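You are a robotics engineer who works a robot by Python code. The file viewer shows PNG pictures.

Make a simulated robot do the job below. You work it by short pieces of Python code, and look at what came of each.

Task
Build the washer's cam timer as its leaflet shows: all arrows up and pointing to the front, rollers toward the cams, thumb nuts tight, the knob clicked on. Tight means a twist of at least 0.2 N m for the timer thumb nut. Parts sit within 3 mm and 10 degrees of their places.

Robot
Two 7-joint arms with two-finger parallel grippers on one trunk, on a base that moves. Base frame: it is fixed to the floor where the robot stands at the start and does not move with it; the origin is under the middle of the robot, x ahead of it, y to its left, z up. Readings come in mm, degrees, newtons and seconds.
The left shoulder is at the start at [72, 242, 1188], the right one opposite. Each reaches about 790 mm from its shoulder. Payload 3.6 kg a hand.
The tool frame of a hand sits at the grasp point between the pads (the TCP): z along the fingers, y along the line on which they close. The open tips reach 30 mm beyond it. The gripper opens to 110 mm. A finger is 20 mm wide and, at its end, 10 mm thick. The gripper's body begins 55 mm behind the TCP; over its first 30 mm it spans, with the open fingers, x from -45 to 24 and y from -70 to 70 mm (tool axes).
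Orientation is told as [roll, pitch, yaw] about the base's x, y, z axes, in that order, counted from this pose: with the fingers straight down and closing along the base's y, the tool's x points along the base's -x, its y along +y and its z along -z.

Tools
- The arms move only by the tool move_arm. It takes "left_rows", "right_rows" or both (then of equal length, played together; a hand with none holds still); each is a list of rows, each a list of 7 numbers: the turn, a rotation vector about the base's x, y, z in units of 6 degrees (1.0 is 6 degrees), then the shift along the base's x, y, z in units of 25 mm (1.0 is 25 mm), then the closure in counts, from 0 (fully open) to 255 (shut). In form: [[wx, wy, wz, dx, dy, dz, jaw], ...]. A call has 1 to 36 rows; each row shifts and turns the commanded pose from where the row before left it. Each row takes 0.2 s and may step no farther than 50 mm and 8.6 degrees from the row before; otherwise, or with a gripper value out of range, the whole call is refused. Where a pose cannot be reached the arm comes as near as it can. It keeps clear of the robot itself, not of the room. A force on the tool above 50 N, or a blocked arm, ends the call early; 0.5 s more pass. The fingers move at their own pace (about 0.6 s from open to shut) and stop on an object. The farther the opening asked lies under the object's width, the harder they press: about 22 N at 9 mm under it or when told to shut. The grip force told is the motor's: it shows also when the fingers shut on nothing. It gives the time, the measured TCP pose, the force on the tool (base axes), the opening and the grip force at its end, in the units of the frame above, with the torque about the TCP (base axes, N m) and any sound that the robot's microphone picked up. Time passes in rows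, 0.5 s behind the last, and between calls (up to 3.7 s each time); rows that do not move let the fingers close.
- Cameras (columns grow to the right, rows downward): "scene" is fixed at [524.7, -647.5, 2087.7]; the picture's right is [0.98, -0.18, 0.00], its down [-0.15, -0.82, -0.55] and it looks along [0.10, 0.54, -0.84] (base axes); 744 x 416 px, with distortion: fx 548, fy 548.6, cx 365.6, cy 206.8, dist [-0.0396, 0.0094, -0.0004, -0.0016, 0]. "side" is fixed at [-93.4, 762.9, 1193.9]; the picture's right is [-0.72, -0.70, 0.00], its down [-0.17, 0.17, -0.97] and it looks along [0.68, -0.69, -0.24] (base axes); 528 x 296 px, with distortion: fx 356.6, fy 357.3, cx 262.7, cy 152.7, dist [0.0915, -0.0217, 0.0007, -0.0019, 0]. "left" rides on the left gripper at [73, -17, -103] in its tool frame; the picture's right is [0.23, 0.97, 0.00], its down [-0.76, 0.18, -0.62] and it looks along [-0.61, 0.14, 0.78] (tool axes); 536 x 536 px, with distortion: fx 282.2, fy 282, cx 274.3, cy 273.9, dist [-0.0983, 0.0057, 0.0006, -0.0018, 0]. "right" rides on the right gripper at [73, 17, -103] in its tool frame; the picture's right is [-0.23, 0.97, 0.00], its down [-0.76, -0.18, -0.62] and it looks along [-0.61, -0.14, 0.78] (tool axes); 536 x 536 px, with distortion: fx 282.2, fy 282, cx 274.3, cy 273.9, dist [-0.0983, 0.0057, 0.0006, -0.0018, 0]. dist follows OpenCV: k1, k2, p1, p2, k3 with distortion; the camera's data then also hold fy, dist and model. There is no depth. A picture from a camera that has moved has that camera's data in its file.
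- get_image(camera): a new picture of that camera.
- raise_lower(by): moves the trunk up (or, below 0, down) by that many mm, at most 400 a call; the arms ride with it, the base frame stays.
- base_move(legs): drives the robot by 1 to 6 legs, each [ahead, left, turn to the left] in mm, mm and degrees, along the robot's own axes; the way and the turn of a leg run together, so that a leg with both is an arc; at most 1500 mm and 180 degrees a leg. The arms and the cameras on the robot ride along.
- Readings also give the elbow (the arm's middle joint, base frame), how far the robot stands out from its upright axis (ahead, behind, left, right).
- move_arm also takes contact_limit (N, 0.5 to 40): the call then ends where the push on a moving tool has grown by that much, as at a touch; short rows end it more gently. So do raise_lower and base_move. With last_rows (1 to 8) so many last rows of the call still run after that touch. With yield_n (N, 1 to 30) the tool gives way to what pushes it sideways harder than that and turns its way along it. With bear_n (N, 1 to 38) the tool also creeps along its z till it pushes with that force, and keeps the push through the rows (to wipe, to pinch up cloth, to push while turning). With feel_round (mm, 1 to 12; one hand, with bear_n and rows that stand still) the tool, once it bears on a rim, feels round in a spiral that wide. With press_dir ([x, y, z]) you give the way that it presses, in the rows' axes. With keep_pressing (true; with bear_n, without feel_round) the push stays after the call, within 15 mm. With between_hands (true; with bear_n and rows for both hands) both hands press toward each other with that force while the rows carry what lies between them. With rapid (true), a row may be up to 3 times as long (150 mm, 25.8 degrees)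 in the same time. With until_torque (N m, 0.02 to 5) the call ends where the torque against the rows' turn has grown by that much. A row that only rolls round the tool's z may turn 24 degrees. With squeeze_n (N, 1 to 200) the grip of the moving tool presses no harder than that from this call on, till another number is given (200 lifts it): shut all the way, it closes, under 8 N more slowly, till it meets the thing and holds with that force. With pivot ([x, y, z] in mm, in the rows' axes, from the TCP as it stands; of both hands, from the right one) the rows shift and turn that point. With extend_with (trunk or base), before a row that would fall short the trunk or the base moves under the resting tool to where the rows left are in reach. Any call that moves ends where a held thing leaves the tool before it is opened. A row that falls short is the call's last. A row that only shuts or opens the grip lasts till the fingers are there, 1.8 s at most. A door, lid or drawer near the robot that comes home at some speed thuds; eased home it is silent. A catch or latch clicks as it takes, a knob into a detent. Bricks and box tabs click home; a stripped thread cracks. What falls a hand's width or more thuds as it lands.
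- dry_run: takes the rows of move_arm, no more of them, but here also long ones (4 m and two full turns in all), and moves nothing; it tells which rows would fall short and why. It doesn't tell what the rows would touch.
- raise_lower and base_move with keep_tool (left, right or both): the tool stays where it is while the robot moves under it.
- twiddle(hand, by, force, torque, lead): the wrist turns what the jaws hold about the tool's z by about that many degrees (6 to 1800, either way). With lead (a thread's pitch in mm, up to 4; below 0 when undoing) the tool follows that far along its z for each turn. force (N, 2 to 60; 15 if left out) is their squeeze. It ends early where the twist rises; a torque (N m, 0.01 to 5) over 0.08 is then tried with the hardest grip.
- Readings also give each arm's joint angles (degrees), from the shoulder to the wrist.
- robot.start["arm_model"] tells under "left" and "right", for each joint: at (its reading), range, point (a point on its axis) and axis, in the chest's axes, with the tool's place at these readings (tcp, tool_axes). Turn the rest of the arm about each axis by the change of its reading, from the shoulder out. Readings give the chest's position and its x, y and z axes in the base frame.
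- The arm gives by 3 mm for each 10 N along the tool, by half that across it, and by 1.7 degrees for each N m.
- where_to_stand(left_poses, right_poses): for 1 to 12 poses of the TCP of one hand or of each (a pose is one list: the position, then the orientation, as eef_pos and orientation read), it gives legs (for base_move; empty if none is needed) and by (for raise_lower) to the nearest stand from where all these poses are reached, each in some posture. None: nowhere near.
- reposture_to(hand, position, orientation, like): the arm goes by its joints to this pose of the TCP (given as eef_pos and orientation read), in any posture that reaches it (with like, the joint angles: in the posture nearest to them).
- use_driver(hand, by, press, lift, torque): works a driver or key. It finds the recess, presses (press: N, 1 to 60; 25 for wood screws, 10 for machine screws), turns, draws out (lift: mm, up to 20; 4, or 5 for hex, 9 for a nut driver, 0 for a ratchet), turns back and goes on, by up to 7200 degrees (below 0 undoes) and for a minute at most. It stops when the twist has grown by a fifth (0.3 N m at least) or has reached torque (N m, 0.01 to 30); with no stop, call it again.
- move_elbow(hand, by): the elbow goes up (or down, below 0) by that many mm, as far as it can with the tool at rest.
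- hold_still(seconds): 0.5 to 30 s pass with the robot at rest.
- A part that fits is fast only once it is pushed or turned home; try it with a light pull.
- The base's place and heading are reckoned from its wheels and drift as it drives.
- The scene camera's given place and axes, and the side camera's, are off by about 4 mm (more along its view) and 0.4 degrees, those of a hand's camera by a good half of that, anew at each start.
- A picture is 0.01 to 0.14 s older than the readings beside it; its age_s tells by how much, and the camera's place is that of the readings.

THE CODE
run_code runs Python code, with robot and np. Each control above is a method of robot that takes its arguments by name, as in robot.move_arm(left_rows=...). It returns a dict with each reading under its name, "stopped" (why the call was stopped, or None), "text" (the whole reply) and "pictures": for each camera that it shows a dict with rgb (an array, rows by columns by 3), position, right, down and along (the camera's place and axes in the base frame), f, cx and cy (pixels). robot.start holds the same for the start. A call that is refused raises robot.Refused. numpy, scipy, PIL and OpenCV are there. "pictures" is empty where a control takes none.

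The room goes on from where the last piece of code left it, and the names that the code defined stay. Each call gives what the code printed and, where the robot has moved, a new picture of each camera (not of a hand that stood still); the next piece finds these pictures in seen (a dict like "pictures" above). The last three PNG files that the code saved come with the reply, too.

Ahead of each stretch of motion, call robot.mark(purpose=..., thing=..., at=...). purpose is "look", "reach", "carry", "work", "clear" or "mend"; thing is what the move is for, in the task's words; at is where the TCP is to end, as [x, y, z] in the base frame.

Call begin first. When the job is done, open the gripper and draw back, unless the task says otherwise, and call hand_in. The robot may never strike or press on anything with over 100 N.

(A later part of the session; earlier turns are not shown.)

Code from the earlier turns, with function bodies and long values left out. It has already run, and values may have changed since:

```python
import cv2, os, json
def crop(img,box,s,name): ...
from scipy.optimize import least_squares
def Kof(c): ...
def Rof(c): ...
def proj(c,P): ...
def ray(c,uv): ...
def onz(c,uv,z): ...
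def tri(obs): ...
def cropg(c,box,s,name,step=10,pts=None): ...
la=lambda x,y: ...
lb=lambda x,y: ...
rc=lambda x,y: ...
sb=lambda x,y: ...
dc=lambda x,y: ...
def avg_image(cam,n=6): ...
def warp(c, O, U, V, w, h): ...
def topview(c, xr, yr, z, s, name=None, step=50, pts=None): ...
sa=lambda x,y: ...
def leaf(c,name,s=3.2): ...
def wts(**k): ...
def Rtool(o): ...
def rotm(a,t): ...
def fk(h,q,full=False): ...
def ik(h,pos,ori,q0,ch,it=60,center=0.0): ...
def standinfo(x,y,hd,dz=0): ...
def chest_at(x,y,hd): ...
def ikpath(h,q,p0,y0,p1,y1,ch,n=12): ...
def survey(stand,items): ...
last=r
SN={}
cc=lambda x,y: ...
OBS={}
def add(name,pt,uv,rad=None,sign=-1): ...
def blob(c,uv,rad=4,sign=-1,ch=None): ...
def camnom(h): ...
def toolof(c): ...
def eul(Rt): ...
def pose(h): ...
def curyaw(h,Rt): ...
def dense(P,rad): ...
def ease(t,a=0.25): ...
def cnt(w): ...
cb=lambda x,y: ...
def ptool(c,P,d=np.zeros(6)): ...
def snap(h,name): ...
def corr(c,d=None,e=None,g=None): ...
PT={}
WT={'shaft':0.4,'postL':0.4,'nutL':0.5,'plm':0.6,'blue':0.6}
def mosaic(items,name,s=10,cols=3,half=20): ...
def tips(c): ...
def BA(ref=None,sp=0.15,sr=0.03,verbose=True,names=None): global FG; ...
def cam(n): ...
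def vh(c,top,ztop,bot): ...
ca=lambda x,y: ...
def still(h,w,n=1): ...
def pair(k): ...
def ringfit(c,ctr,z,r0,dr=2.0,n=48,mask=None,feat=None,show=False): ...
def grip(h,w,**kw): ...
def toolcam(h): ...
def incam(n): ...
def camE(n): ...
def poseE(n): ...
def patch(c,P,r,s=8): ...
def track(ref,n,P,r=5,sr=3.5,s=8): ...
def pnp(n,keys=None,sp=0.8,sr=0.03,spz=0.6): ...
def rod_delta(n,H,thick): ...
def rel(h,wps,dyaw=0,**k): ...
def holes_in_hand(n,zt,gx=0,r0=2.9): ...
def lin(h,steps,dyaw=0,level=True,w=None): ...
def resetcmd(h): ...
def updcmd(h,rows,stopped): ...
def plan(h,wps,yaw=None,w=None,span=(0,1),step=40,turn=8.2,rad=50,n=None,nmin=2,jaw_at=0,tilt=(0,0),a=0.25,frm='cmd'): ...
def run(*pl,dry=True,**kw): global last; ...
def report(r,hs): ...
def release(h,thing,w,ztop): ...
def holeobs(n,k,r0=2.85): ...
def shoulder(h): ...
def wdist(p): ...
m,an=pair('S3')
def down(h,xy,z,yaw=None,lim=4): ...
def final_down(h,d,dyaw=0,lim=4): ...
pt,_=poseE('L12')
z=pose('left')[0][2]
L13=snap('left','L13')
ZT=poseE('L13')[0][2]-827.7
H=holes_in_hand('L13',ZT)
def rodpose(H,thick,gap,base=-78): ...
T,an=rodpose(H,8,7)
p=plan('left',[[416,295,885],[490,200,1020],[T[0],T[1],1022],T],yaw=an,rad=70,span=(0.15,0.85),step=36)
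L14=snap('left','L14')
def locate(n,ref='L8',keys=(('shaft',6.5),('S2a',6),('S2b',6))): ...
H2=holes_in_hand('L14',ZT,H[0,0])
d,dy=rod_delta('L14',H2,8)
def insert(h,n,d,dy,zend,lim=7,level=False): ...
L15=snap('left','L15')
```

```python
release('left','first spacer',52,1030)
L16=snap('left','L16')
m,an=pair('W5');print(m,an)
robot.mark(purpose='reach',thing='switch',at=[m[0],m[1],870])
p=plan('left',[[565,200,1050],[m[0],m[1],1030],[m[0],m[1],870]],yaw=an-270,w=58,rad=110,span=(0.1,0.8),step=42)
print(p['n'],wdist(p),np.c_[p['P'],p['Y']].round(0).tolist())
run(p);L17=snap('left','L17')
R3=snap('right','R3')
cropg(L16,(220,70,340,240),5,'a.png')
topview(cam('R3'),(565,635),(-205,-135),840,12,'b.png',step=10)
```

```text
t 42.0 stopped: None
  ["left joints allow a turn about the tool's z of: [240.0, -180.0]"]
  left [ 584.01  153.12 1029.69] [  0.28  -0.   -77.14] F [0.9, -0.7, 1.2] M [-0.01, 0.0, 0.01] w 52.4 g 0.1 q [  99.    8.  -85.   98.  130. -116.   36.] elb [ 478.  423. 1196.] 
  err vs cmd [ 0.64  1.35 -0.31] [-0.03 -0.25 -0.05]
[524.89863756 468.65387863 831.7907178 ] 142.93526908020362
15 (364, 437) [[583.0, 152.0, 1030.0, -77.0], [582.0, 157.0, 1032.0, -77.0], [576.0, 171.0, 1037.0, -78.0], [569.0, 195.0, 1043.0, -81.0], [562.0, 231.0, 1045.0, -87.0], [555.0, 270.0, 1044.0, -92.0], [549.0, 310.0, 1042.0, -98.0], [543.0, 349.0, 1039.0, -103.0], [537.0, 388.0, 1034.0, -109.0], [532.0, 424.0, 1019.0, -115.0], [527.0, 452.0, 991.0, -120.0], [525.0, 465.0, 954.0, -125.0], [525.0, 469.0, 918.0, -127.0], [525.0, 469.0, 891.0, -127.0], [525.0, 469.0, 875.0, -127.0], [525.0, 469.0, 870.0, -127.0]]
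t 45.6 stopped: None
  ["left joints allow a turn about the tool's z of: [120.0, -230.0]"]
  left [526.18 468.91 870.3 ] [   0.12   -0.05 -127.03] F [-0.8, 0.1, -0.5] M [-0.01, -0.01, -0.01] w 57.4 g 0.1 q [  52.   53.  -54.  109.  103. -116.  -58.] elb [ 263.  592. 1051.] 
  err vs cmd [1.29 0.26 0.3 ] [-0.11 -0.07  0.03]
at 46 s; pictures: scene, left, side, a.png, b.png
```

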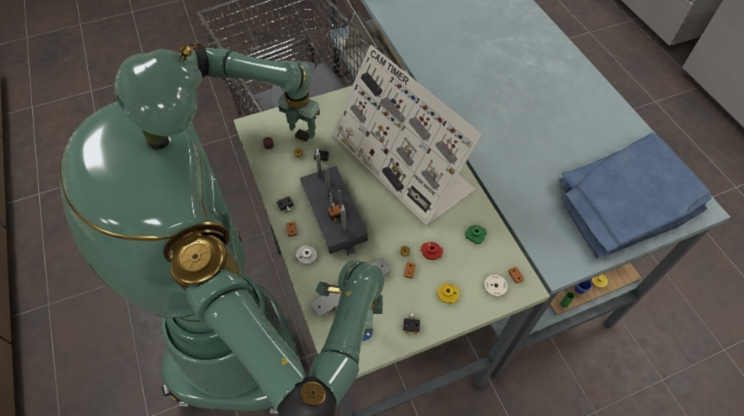

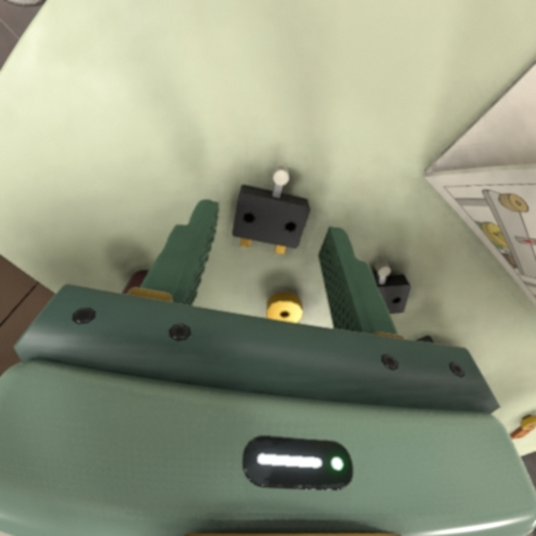

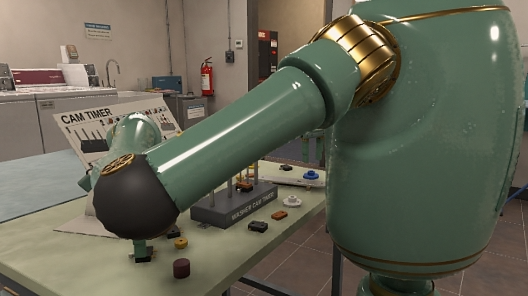

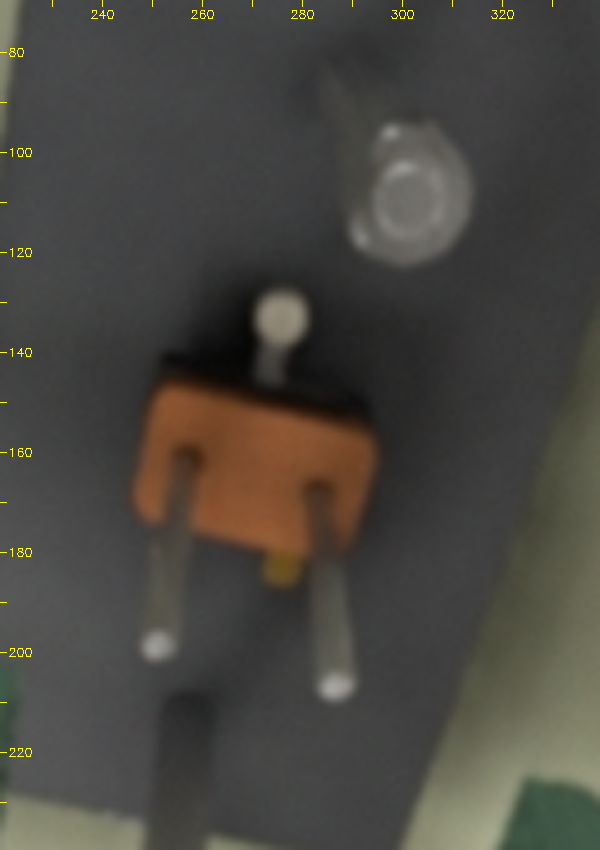

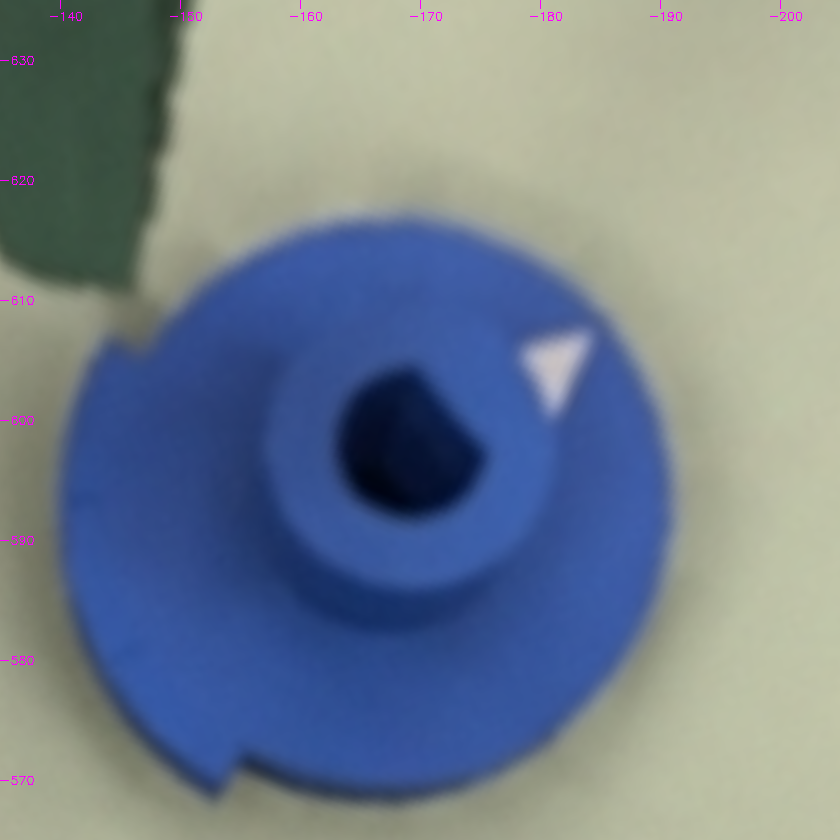

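```python
from scipy.ndimage import gaussian_filter1d
def dshape(th,p):
    r,a,f=p[2],p[3],p[4];cs=np.cos(th-a)
    return np.where(cs*r>f,f/np.maximum(cs,1e-3),r)
def dfit(c,ctr,z,ang,r0=6.4,f0=4.4,dr=1.6,n=72,fix=False):
    img=c['rgb'].astype(np.float32);p=np.array([ctr[0],ctr[1],r0,np.radians(ang),f0])
    for it in range(4):
        th=np.linspace(0,2*np.pi,n,endpoint=False);rs=dshape(th,p)[:,None]+np.arange(-dr,dr+1e-6,0.05)[None]
        P=np.stack([p[0]+np.cos(th)[:,None]*rs,p[1]+np.sin(th)[:,None]*rs,np.full(rs.shape,z)],-1)
        uv=proj(c,P.reshape(-1,3)).reshape(*rs.shape,2).astype(np.float32)
        v=cv2.remap(img,uv[...,0],uv[...,1],cv2.INTER_CUBIC).mean(2)
        g=gaussian_filter1d(v,5,axis=1,order=1);k=g.argmax(1);E=P[np.arange(n),k,:2];w=np.sqrt(np.clip(g.max(1)/np.median(g.max(1)),0.01,1))
        def f(q):
            d=E-q[:2];t=np.arctan2(d[:,1],d[:,0]);return np.r_[w*(np.linalg.norm(d,axis=1)-dshape(t,q)),0.3*((q[2]-q[4])-(r0-f0))]
        p=least_squares(f,p,loss='cauchy',f_scale=0.15).x;dr=max(1.0,dr*0.75)
    return np.array([p[0],p[1],p[2],np.degrees(p[3]),p[4]]),np.median(np.abs(f(p))),proj(c,np.c_[E,np.full(n,z)])
def arrow(c,ctr,z,ang,dark=False,rr=(14,25.0)):
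    s=10;im=patch(c,[ctr[0],ctr[1],z],26,s);n=im.shape[0]
    X=26-np.arange(n)[:,None]/s+np.zeros((1,n));Y=26-np.arange(n)[None]/s+np.zeros((n,1))
    r=np.hypot(X,Y);t=(np.degrees(np.arctan2(Y,X))-ang+180)%360-180
    m=(r>rr[0])&(r<rr[1])&(np.abs(t)<28)
    g=-im.max(2) if dark else im.min(2);lo,hi=np.median(g[m]),np.percentile(g[m],99.5)
    w=np.clip((g-lo)/(hi-lo)-0.4,0,0.3)*m
    x,y=(w*X).sum()/w.sum(),(w*Y).sum()/w.sum();return np.degrees(np.arctan2(y,x)),np.hypot(x,y)
for k in ('S1a','S1b'): holeobs('R3',k)
OBS[('R3','plb')]=track('R2','R3','plb',5)[0];OBS[('R3','plm')]=track('R2','R3','plm',9)[0]
pnp('R3');c=camE('R3')
s,e,E=dfit(c,(598.5,-168.7),839.8,-50);print(s,e)
s2,e2,_=ringfit(c,(599,-169),825.8,26,2,mask=lambda t:(t>215)|(t<45));print(s2,e2,arrow(c,s2,825.8,-50))
pt,_=poseE('R3');tg=(s[:2]+s2[:2])/2;print(pt,tg)
robot.mark(purpose='reach',thing='blue cam',at=[tg[0],tg[1],858.5])
final_down('right',[tg[0]-pt[0],tg[1]-pt[1],858.5-pt[2]])
z=pose('right')[0][2]
if last['stopped'] is None and 856<z<861.5: grip('right',12)
R4=snap('right','R4');cropg(R4,(180,150,380,330),5,'a.png')
```

```text
R3 E [ 0.73  0.93 -0.26  0.   -0.    0.01] {'S1a': [0.0, 0.0], 'S1b': [0.1, 0.1], 'plb': [0.1, -0.1], 'plm': [-0.2, -0.1]}
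[ 598.82043867 -168.32582985    6.18722786  -49.42249092    4.17716905] 0.05462756989127193
[ 599.44144229 -168.63407155   25.54677973] 0.1411188700853394 (np.float64(-50.94615387173203), np.float64(19.437883607859078))
[ 598.42873231 -170.44955059  905.27277533] [ 599.13094048 -168.4799507 ]
t 48.7 stopped: None
  ["right joints allow a turn about the tool's z of: [300.0, -50.0]"]
  right [ 598.89 -169.44  858.75] [ -0.06  -0.1  -10.25] F [0.0, -0.2, 0.0] M [0.02, -0.01, -0.01] w 48.2 g 0.0 q [  97.   78. -119.  128. -132.   79. -122.] elb [ 482. -407. 1170.] 
  err vs cmd [ 0.41 -0.03  0.1 ] [ 0.03  0.05 -0.01]
t 49.3 stopped: None
  ["right joints allow a turn about the tool's z of: [300.0, -50.0]"]
  right [ 598.68 -169.18  859.15] [ -0.07  -0.1  -10.26] F [0.3, -0.8, 1.7] M [0.0, 0.0, -0.02] w 22.7 g 21.7 q [  97.   78. -119.  128. -132.   79. -122.] elb [ 485. -405. 1170.] [-0.11, 0.2, 0.3]
  err vs cmd [-0.01  0.25  0.45] [ 0.    0.03 -0.02]
at 49 s; pictures: scene, right, side, a.png
```

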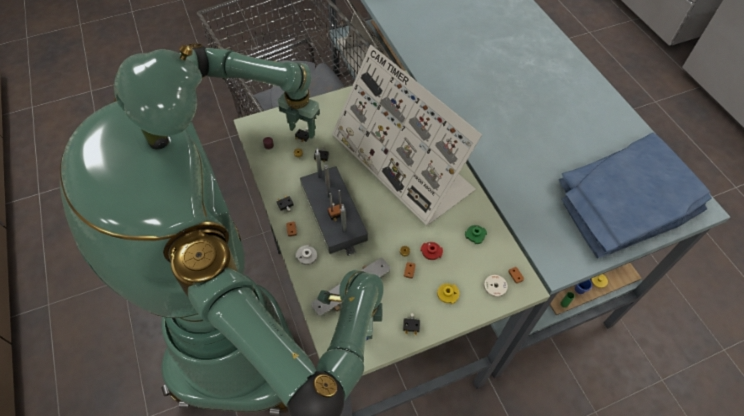

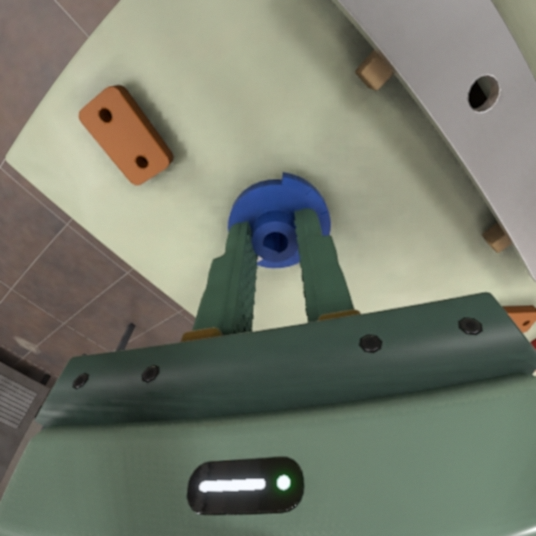

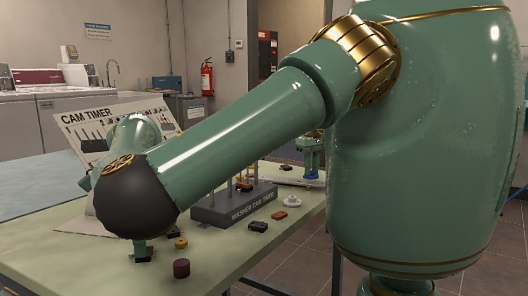

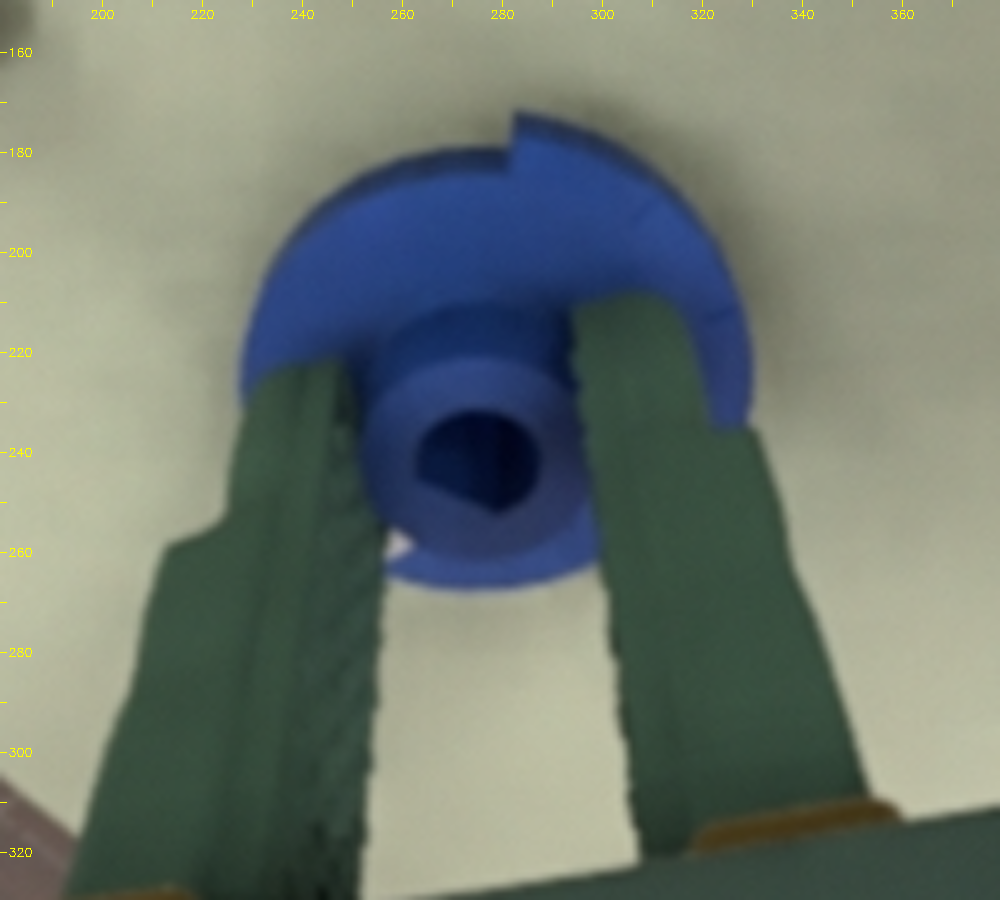

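```python
for k in ('S1a','S1b'): holeobs('R4',k)
OBS[('R4','plm')]=track('R2','R4','plm',9)[0]
pnp('R4');ZT=poseE('R4')[0][2]-839.8
def toolang(h_yaw,world): return (180+h_yaw-world+180)%360-180   # angle in tool xy
def cam_in_hand(n,zt,a0,show='b.png'):
    c=incam(n);g=onz(c,blob(c,proj(c,[0,0,zt])[0],16),zt)
    s,e,E=dfit(c,g,zt,a0,r0=6.2,f0=4.2);print('D',s.round(2),round(e,2),end=' ')
    if show: mosaic([(SN[n],E.mean(0),E)],show,s=14,cols=1,half=26)
    return s
DH=cam_in_hand('R4',ZT,toolang(-10.26,-50.1));print('expected',toolang(-10.26,-50.1),ZT)
FRONT=192.15
def campose(DH,zt,gap,near):
    yaw=FRONT-180+DH[3];yaw+=360*np.round((near-yaw)/360)
    Rt=Rtool([0,0,yaw]);return PT['shaft']+[0,0,gap]-Rt@np.array([DH[0],DH[1],zt+20]),yaw
T,yw=campose(DH,ZT,5,-128);print(T,yw)
robot.mark(purpose='carry',thing='blue cam',at=[T[0],T[1],945])
p=plan('right',[[599,-169,960],[590,0,1070],[T[0],T[1],1062],T],yaw=yw,rad=100,span=(0.1,0.88),step=42)
print(p['n'],wdist(p),np.c_[p['P'],p['Y']].round(0).tolist())
```

```text
R4 E [ 0.29  0.15 -0.1  -0.   -0.    0.01] {'S1a': [0.0, 0.1], 'S1b': [-0.0, 0.0], 'plm': [-0.0, -0.2]}
D [  -0.01    0.11    6.23 -139.31    4.31] 0.04 expected -140.15999999999997 19.251580457824844
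[ 571.28649656  210.9671081  1037.63193156] -127.15578803857443
22 (283, 438) [[599.0, -169.0, 859.0, -10.0], [599.0, -169.0, 862.0, -10.0], [599.0, -169.0, 870.0, -10.0], [599.0, -169.0, 884.0, -11.0], [599.0, -168.0, 903.0, -15.0], [599.0, -162.0, 928.0, -22.0], [598.0, -149.0, 955.0, -30.0], [597.0, -130.0, 979.0, -38.0], [596.0, -107.0, 999.0, -46.0], [594.0, -81.0, 1017.0, -54.0], [593.0, -55.0, 1032.0, -62.0], [591.0, -27.0, 1045.0, -70.0], [589.0, 2.0, 1055.0, -78.0], [587.0, 32.0, 1062.0, -86.0], [584.0, 63.0, 1066.0, -95.0], [582.0, 93.0, 1066.0, -103.0], [579.0, 124.0, 1065.0, -111.0], [576.0, 154.0, 1063.0, -118.0], [574.0, 179.0, 1060.0, -124.0], [572.0, 198.0, 1056.0, -127.0], [571.0, 210.0, 1049.0, -127.0], [571.0, 211.0, 1040.0, -127.0], [571.0, 211.0, 1038.0, -127.0]]
at 49 s; pictures: b.png
```

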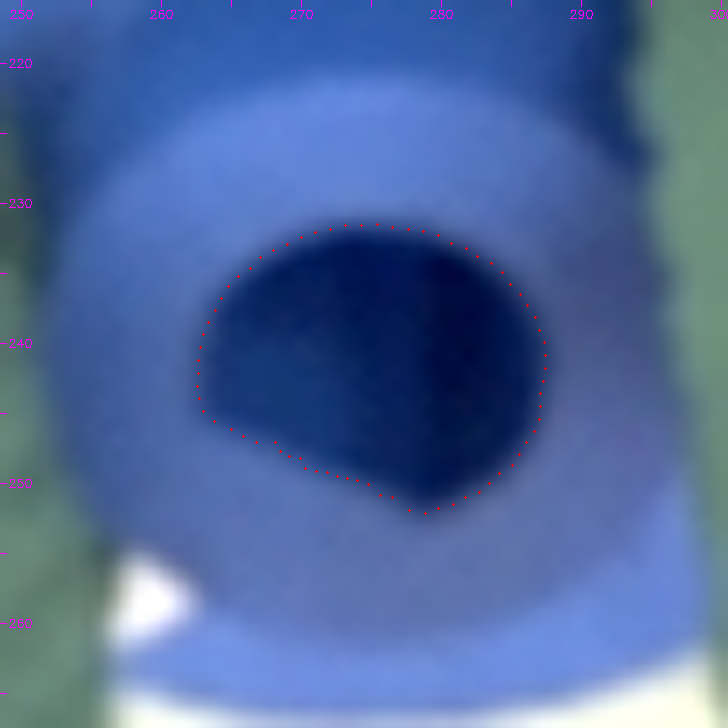

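```python
p=plan('right',[[599,-169,960],[590,0,1070],[T[0],T[1],1062],T],yaw=yw,rad=100,span=(0.04,0.94),step=42);print(p['n'])
run(p);R5=snap('right','R5')
c=cam('R5');ks=('rodF','rodB','postL','postR','shaft','S2a','S2b','W1a','W1b','W4a','W4b');print({k:proj(c,PT[k])[0].round(1).tolist() for k in ks})
cropg(R5,(100,60,460,320),3.6,'a.png',pts=[proj(c,PT[k])[0] for k in ks])
```

```text
19
t 53.4 stopped: None
  ["right joints allow a turn about the tool's z of: [180.0, -190.0]"]
  right [ 570.62  210.9  1037.15] [  -0.1    -0.17 -127.07] F [-0.6, -0.4, -0.9] M [0.01, -0.01, -0.03] w 22.7 g 21.3 q [ 104.    9.  -89.   98. -121.  112.   16.] elb [ 618.  -74. 1219.] 
  err vs cmd [-0.67 -0.06 -0.49] [-0.07  0.18  0.08]
{'rodF': [341.5, 244.7], 'rodB': [361.1, 219.4], 'postL': [163.3, 155.9], 'postR': [420.0, 278.5], 'shaft': [275.7, 218.4], 'S2a': [266.0, 251.8], 'S2b': [251.2, 242.3], 'W1a': [196.3, 224.8], 'W1b': [200.3, 208.0], 'W4a': [135.2, 19.1], 'W4b': [116.4, 37.6]}
at 53 s; pictures: scene, right, side, a.png
```

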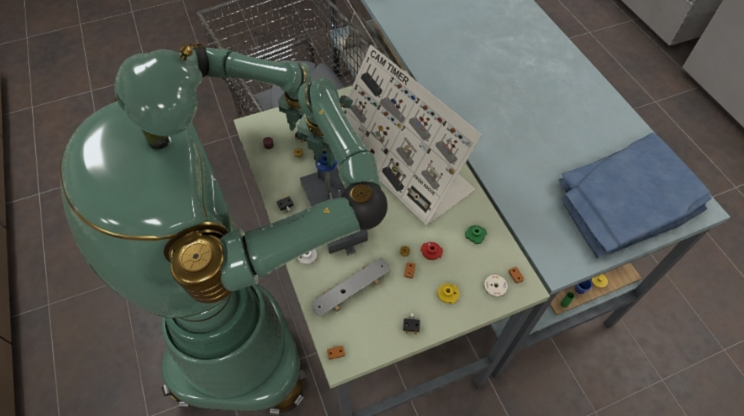

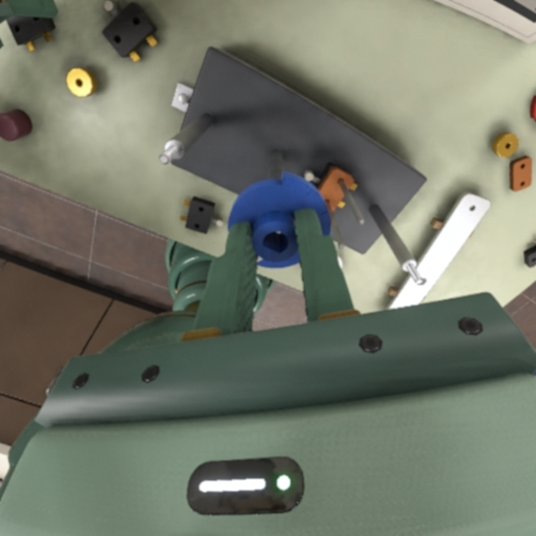

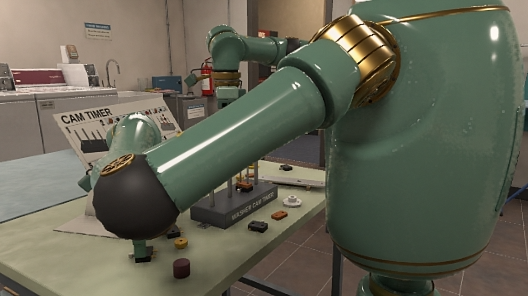

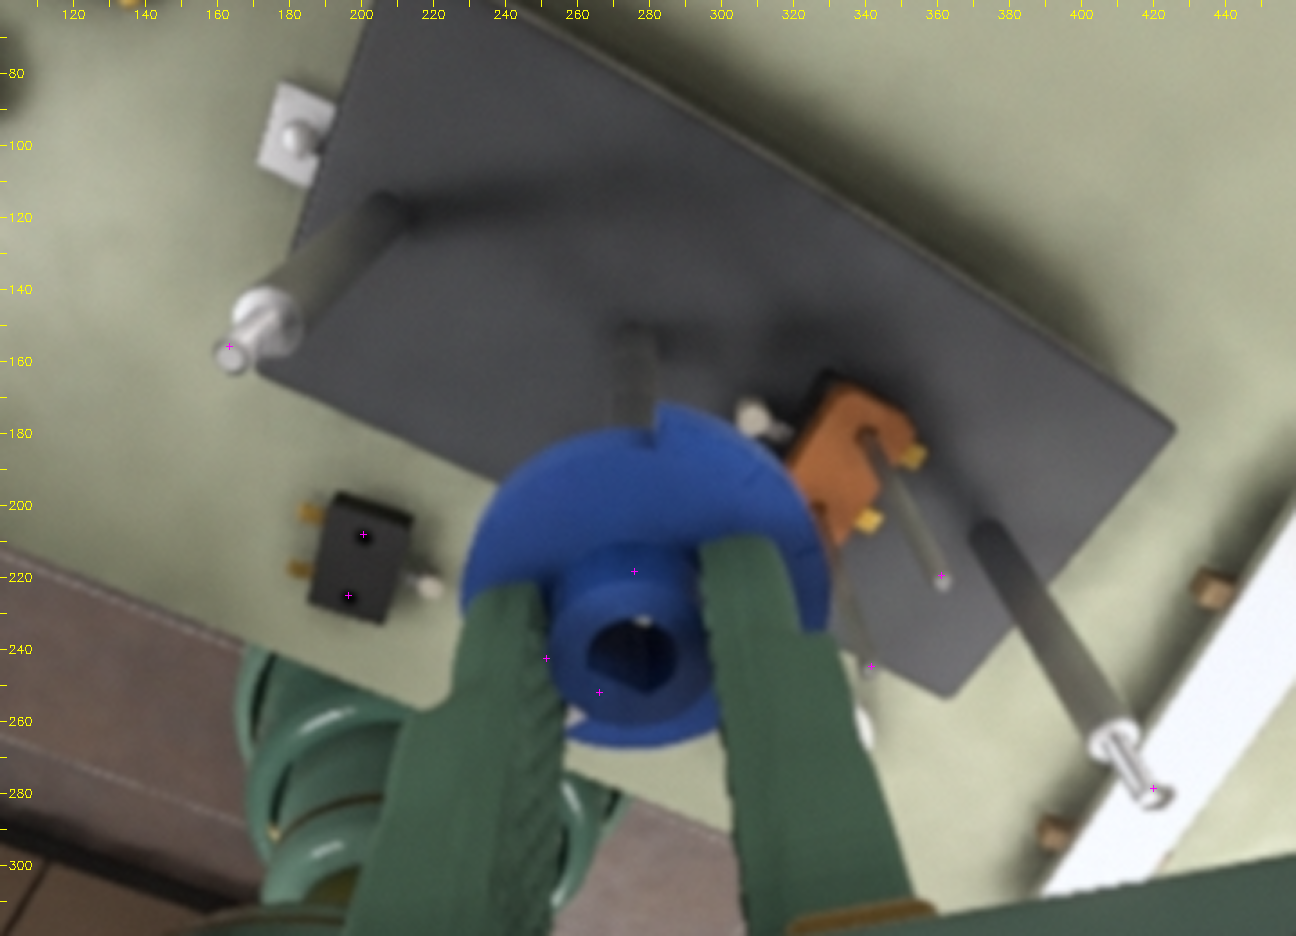

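```python
add('R5','rodB',(361.5,221.2),3,1)
for k in ('W1a','W1b','W4a','W4b','S4a','S4b'): holeobs('R5',k)
add('R5','plb',(472.5,208.3),4)
s,e,E=ringfit(cam('R5'),PT['nutL'],833.6,13.2,3);OBS[('R5','nutL')]=proj(cam('R5'),[s[0],s[1],833.6])[0]
s,e,E1=ringfit(cam('R5'),onz(cam('R5'),(163.8,158.5),979),979,2.9,1.0);print(s);OBS[('R5','postL')]=proj(cam('R5'),[s[0],s[1],979])[0];WT[('R5','postL')]=1
add('R5','postR',(420.5,281));WT[('R5','postR')]=0.6
WT[('R1','postR')]=0.15;WT[('R1','postL')]=0.15;WT[('L1','postL')]=0.25;WT[('L7','postR')]=0.7
for k in ('rodF','rodB'): add('L16',k,{'rodF':(250.9,198.8),'rodB':(286.7,206.7)}[k],4,1)
OBS[('L16','shaft')]=track('L7','L16','shaft',6.5)[0];WT[('L16','shaft')]=1
for k in ('S2a','S2b'): holeobs('L16',k)
for k in ('W5a','W5b'): holeobs('L17',k)
mosaic([(R5,OBS[('R5',k)],OBS[('R5',k)]) for k in ('rodB','postL','postR','W1a','W4a','S4a')],'a.png',half=14,s=12)
BA(sp=0.7,sr=0.03)
```

```text
[555.59745838 278.4721493    2.39985312]
left [ 0.83  1.22 -1.47 -0.05  0.08 -0.08] +- [0.29 0.18 0.49 0.04 0.05 0.05]
right [ 0.54 -0.08  1.9  -0.1  -0.07  0.25] +- [0.29 0.18 0.51 0.04 0.05 0.05]
drift [[-1.7   2.65  0.36 -0.02 -0.04  0.27]] finger [ 9.38  1.01 29.99] 0.24
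L0 E [-0.12  0.    0.64  0.   -0.   -0.01] rms 0.1 []
L1 E [-0.34  0.22  0.55 -0.    0.   -0.  ] rms 0.19 [('shaft', [0.7, 0.3])]
L10 E [-0.76 -1.58  0.47  0.03 -0.01 -0.03] rms 0.16 []
L11 E [-0.54 -0.15  0.22 -0.    0.   -0.  ] rms 0.06 []
L12 E [ 0.25 -0.87  0.13 -0.   -0.   -0.  ] rms 0.03 []
L13 E [ 1.   0.3 -0.7  0.   0.   0. ] rms 0.07 []
L14 E [ 0.67 -0.04  0.29 -0.01  0.    0.  ] rms 0.07 []
L16 E [ 0.3  -0.36  0.24 -0.02  0.01  0.02] rms 0.16 []
L17 E [-0.39 -0.22  0.17 -0.    0.   -0.  ] rms 0.01 []
L2 E [-0.11  0.   -0.93  0.   -0.    0.  ] rms 0.12 []
L3 E [-0.37 -0.21 -0.66 -0.    0.   -0.  ] rms 0.09 []
L4 E [ 1.22 -0.37 -0.14 -0.   -0.    0.01] rms 0.09 []
L5 E [-0.19  0.46  0.05  0.    0.    0.  ] rms 0.04 []
L7 E [-1.5  -0.92  0.46  0.01 -0.01 -0.  ] rms 0.15 []
L8 E [ 0.58 -0.39 -0.52  0.   -0.01  0.  ] rms 0.08 []
L9 E [-0.62  0.34  0.49  0.    0.   -0.  ] rms 0.02 []
R0 E [ 0.11  0.01 -0.24 -0.01 -0.    0.  ] rms 0.13 []
R1 E [-0.17  1.3   0.72 -0.01  0.01 -0.03] rms 0.49 [('postL', [0.7, 0.3]), ('postR', [1.9, 2.1])]
R2 E [ 0.15  0.44 -1.08 -0.   -0.    0.01] rms 0.05 []
R3 E [ 0.4   0.78 -0.41  0.   -0.    0.01] rms 0.04 []
R4 E [-0.01  0.05 -0.19 -0.   -0.    0.  ] rms 0.04 []
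R5 E [ 0.37  1.05  0.11 -0.02 -0.01 -0.01] rms 0.13 []
rodF [572.41, 147.27, 959.96]; rodB [595.92, 152.36, 959.97]; W4a [582.1, 376.46, 831.75]; W4b [559.24, 384.03, 831.73]; W5a [534.41, 461.55, 831.73]; W5b [515.21, 476.05, 831.73]; W3a [447.77, 373.31, 831.76]; W3b [433.2, 392.45, 831.76]; S3a [416.05, 286.24, 827.59]; S3b [407.19, 308.55, 827.6]; W1a [438.28, 226.51, 831.74]; W1b [461.03, 234.08, 831.75]; nutL [504.69, 399.31, 833.61]; S1a [515.43, -212.97, 827.56]; S1b [539.33, -211.18, 827.56]; W2a [705.44, -174.57, 831.73]; W2b [728.53, -181.21, 831.74]; S4a [740.43, -42.18, 827.52]; S4b [749.95, -20.21, 827.54]; plm [567.88, -65.2, 837.38]; plb [675.49, -13.16, 837.53]; blue [599.31, -168.81, 836.25]; shaft [571.2, 210.66, 993.34]; postL [556.45, 279.43, 979.96]; S2a [458.94, 133.54, 827.58]; S2b [458.43, 157.55, 827.61]; pla [504.6, -96.01, 837.0]; tcR [502.47, -285.41, 815.86]; tcL [318.33, 577.95, 816.14]; postR [596.83, 91.49, 980.62]
at 53 s; pictures: a.png
```

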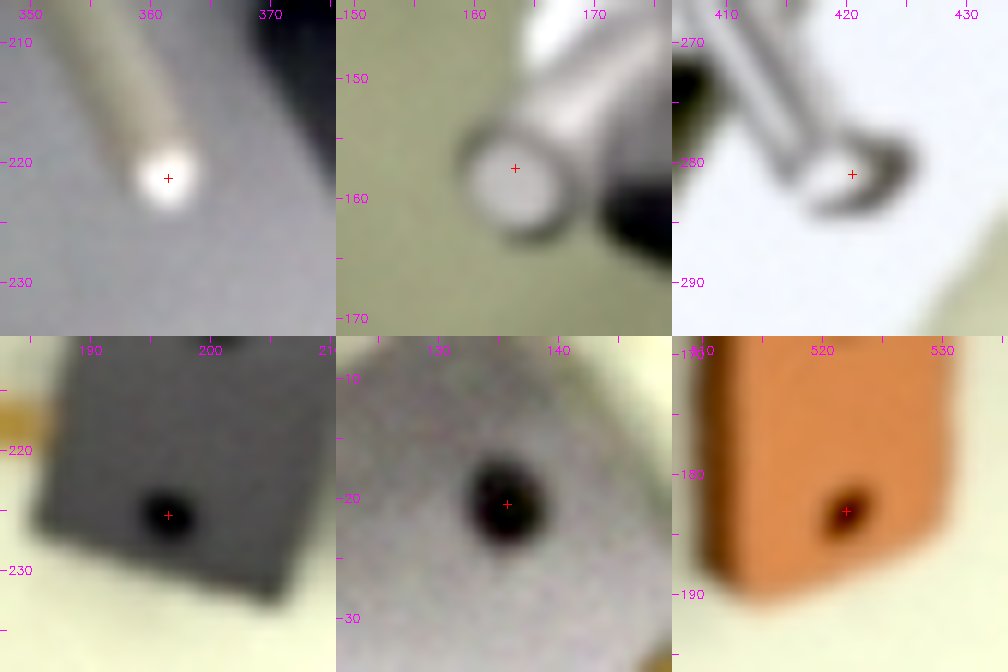

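```python
add('R5','postL',(163.7,158.7));add('R5','postR',(421,280.7))
BA(sp=0.7,sr=0.03,verbose=False);print(PT['postL'],PT['postR'],PT['shaft'],SN['R5']['E'].round(2))
ZT=poseE('R4')[0][2]-839.7
DH=cam_in_hand('R5',ZT,-139.5,None)
def shaft_delta(n,DH,zt,hgt=20):
    p,Rt=poseE(n);W=p+Rt@np.array([DH[0],DH[1],zt+hgt]);a=Rt@np.array([np.cos(np.radians(DH[3])),np.sin(np.radians(DH[3])),0])
    dy=(FRONT-np.degrees(np.arctan2(a[1],a[0]))+180)%360-180;d=PT['shaft']-W
    print('delta',d.round(2),'dyaw',round(dy,2),'true TCP',p.round(2));return d,dy
d,dy=shaft_delta('R5',DH,ZT)
insert('right','R5',d,dy,944,lim=6)
R6=snap('right','R6');cropg(R6,(180,150,380,330),5,'a.png')
```

```text
[556.20531161 279.02422711 980.43969496] [597.06001214  90.91272775 980.02695096] [571.19497691 210.67567992 993.34361935] [ 0.37  1.1   0.11 -0.02 -0.01 -0.01]
D [  -0.01    0.09    6.26 -137.39    4.33] 0.06 delta [ 0.26 -1.21 -4.65] dyaw 1.84 true TCP [ 570.98  212.01 1037.26]
t 58.3 stopped: None
  ["right joints allow a turn about the tool's z of: [170.0, -200.0]"]
  right [571.09 209.42 945.83] [   0.02   -0.26 -125.44] F [-1.0, -0.2, 0.1] M [-0.02, 0.05, 0.02] w 22.7 g 22.0 q [  94.    9.  -95.   98. -127.  103.   19.] elb [ 616.  -73. 1166.] 
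  err vs cmd [-0.24 -0.32  1.61] [-0.2   0.08 -0.15]
at 58 s; pictures: scene, right, side, a.png
```

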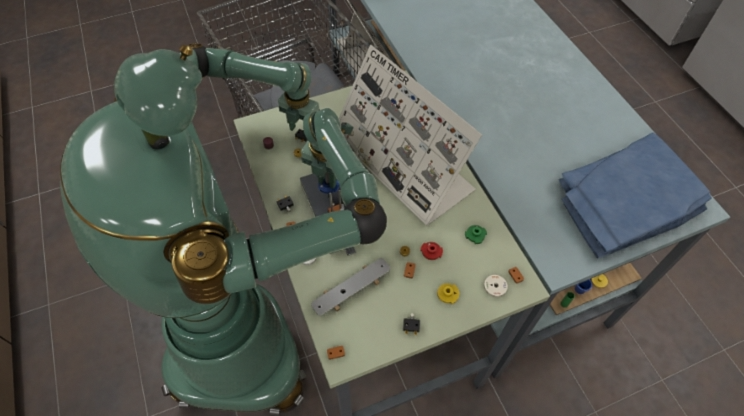

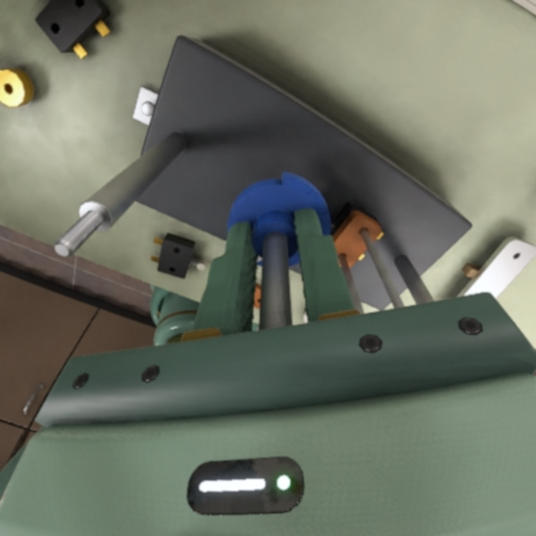

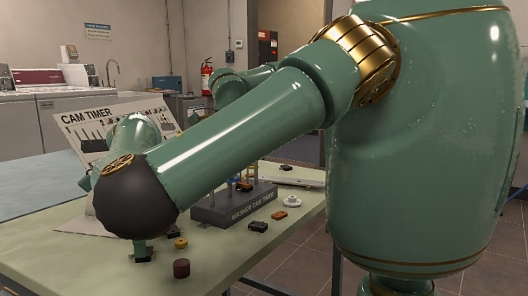

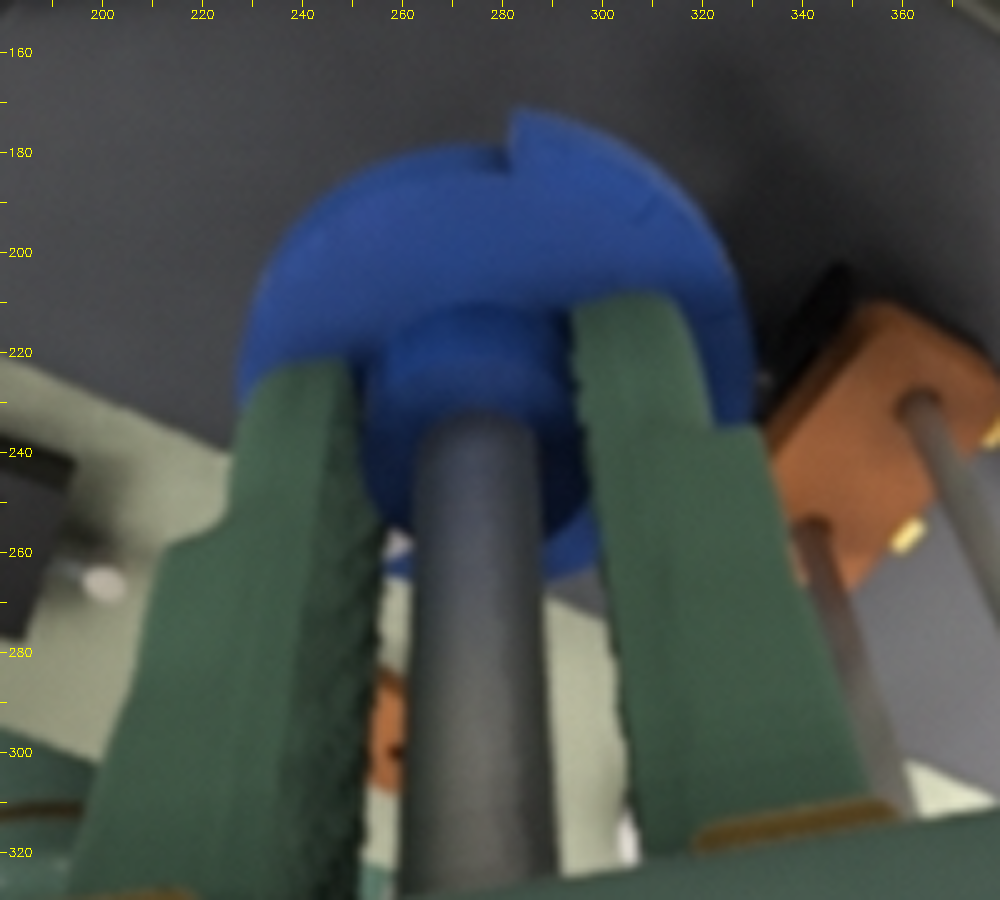

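```python
release('right','blue cam',36,1036)
R7=snap('right','R7');cropg(R7,(200,100,400,280),5,'a.png')
m,an=pair('W2');print(m,an)
robot.mark(purpose='reach',thing='second switch',at=[m[0],m[1],870])
p=plan('right',[[600,130,1055],[m[0],m[1],1010],[m[0],m[1],870]],yaw=an-90,w=58,rad=120,span=(0.1,0.8),step=44)
print(p['n'],wdist(p),np.c_[p['P'],p['Y']].round(0).tolist())
run(p);R8=snap('right','R8');cropg(R8,(180,140,380,320),4,'b.png')
cropg(robot.get_image(camera='side')['pictures']['side'],(170,130,310,240),7,'c.png')
```

```text
t 60.2 stopped: None
  ["right joints allow a turn about the tool's z of: [180.0, -190.0]"]
  right [ 572.    209.92 1036.1 ] [  -0.05   -0.15 -125.1 ] F [-1.5, -0.3, 0.7] M [0.01, 0.01, -0.02] w 35.7 g 0.0 q [ 104.    9.  -90.   98. -119.  110.   14.] elb [ 616.  -75. 1221.] 
  err vs cmd [0.74 0.26 0.1 ] [-0.01  0.05  0.23]
[ 716.9887479  -177.88493267  831.75530545] -16.057185268604083
16 (365, 437) [[571.0, 210.0, 1036.0, -125.0], [573.0, 205.0, 1037.0, -125.0], [579.0, 190.0, 1041.0, -125.0], [588.0, 164.0, 1045.0, -124.0], [601.0, 129.0, 1048.0, -122.0], [616.0, 88.0, 1046.0, -120.0], [631.0, 47.0, 1043.0, -118.0], [647.0, 7.0, 1037.0, -116.0], [662.0, -33.0, 1031.0, -114.0], [677.0, -74.0, 1025.0, -112.0], [692.0, -113.0, 1014.0, -110.0], [706.0, -148.0, 992.0, -108.0], [714.0, -171.0, 956.0, -106.0], [717.0, -178.0, 919.0, -106.0], [717.0, -178.0, 892.0, -106.0], [717.0, -178.0, 875.0, -106.0], [717.0, -178.0, 870.0, -106.0]]
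t 63.8 stopped: None
  ["right joints allow a turn about the tool's z of: [220.0, -130.0]"]
  right [ 715.56 -177.63  869.83] [   0.17    0.17 -106.23] F [-0.5, 0.1, 0.4] M [0.0, 0.01, 0.0] w 57.6 g 0.0 q [  91.   68. -104.  103. -121.   83.  -46.] elb [ 528. -373. 1163.] 
  err vs cmd [-1.43  0.25 -0.17] [ 0.12 -0.21 -0.17]
at 64 s; pictures: scene, right, side, a.png, b.png, c.png
```

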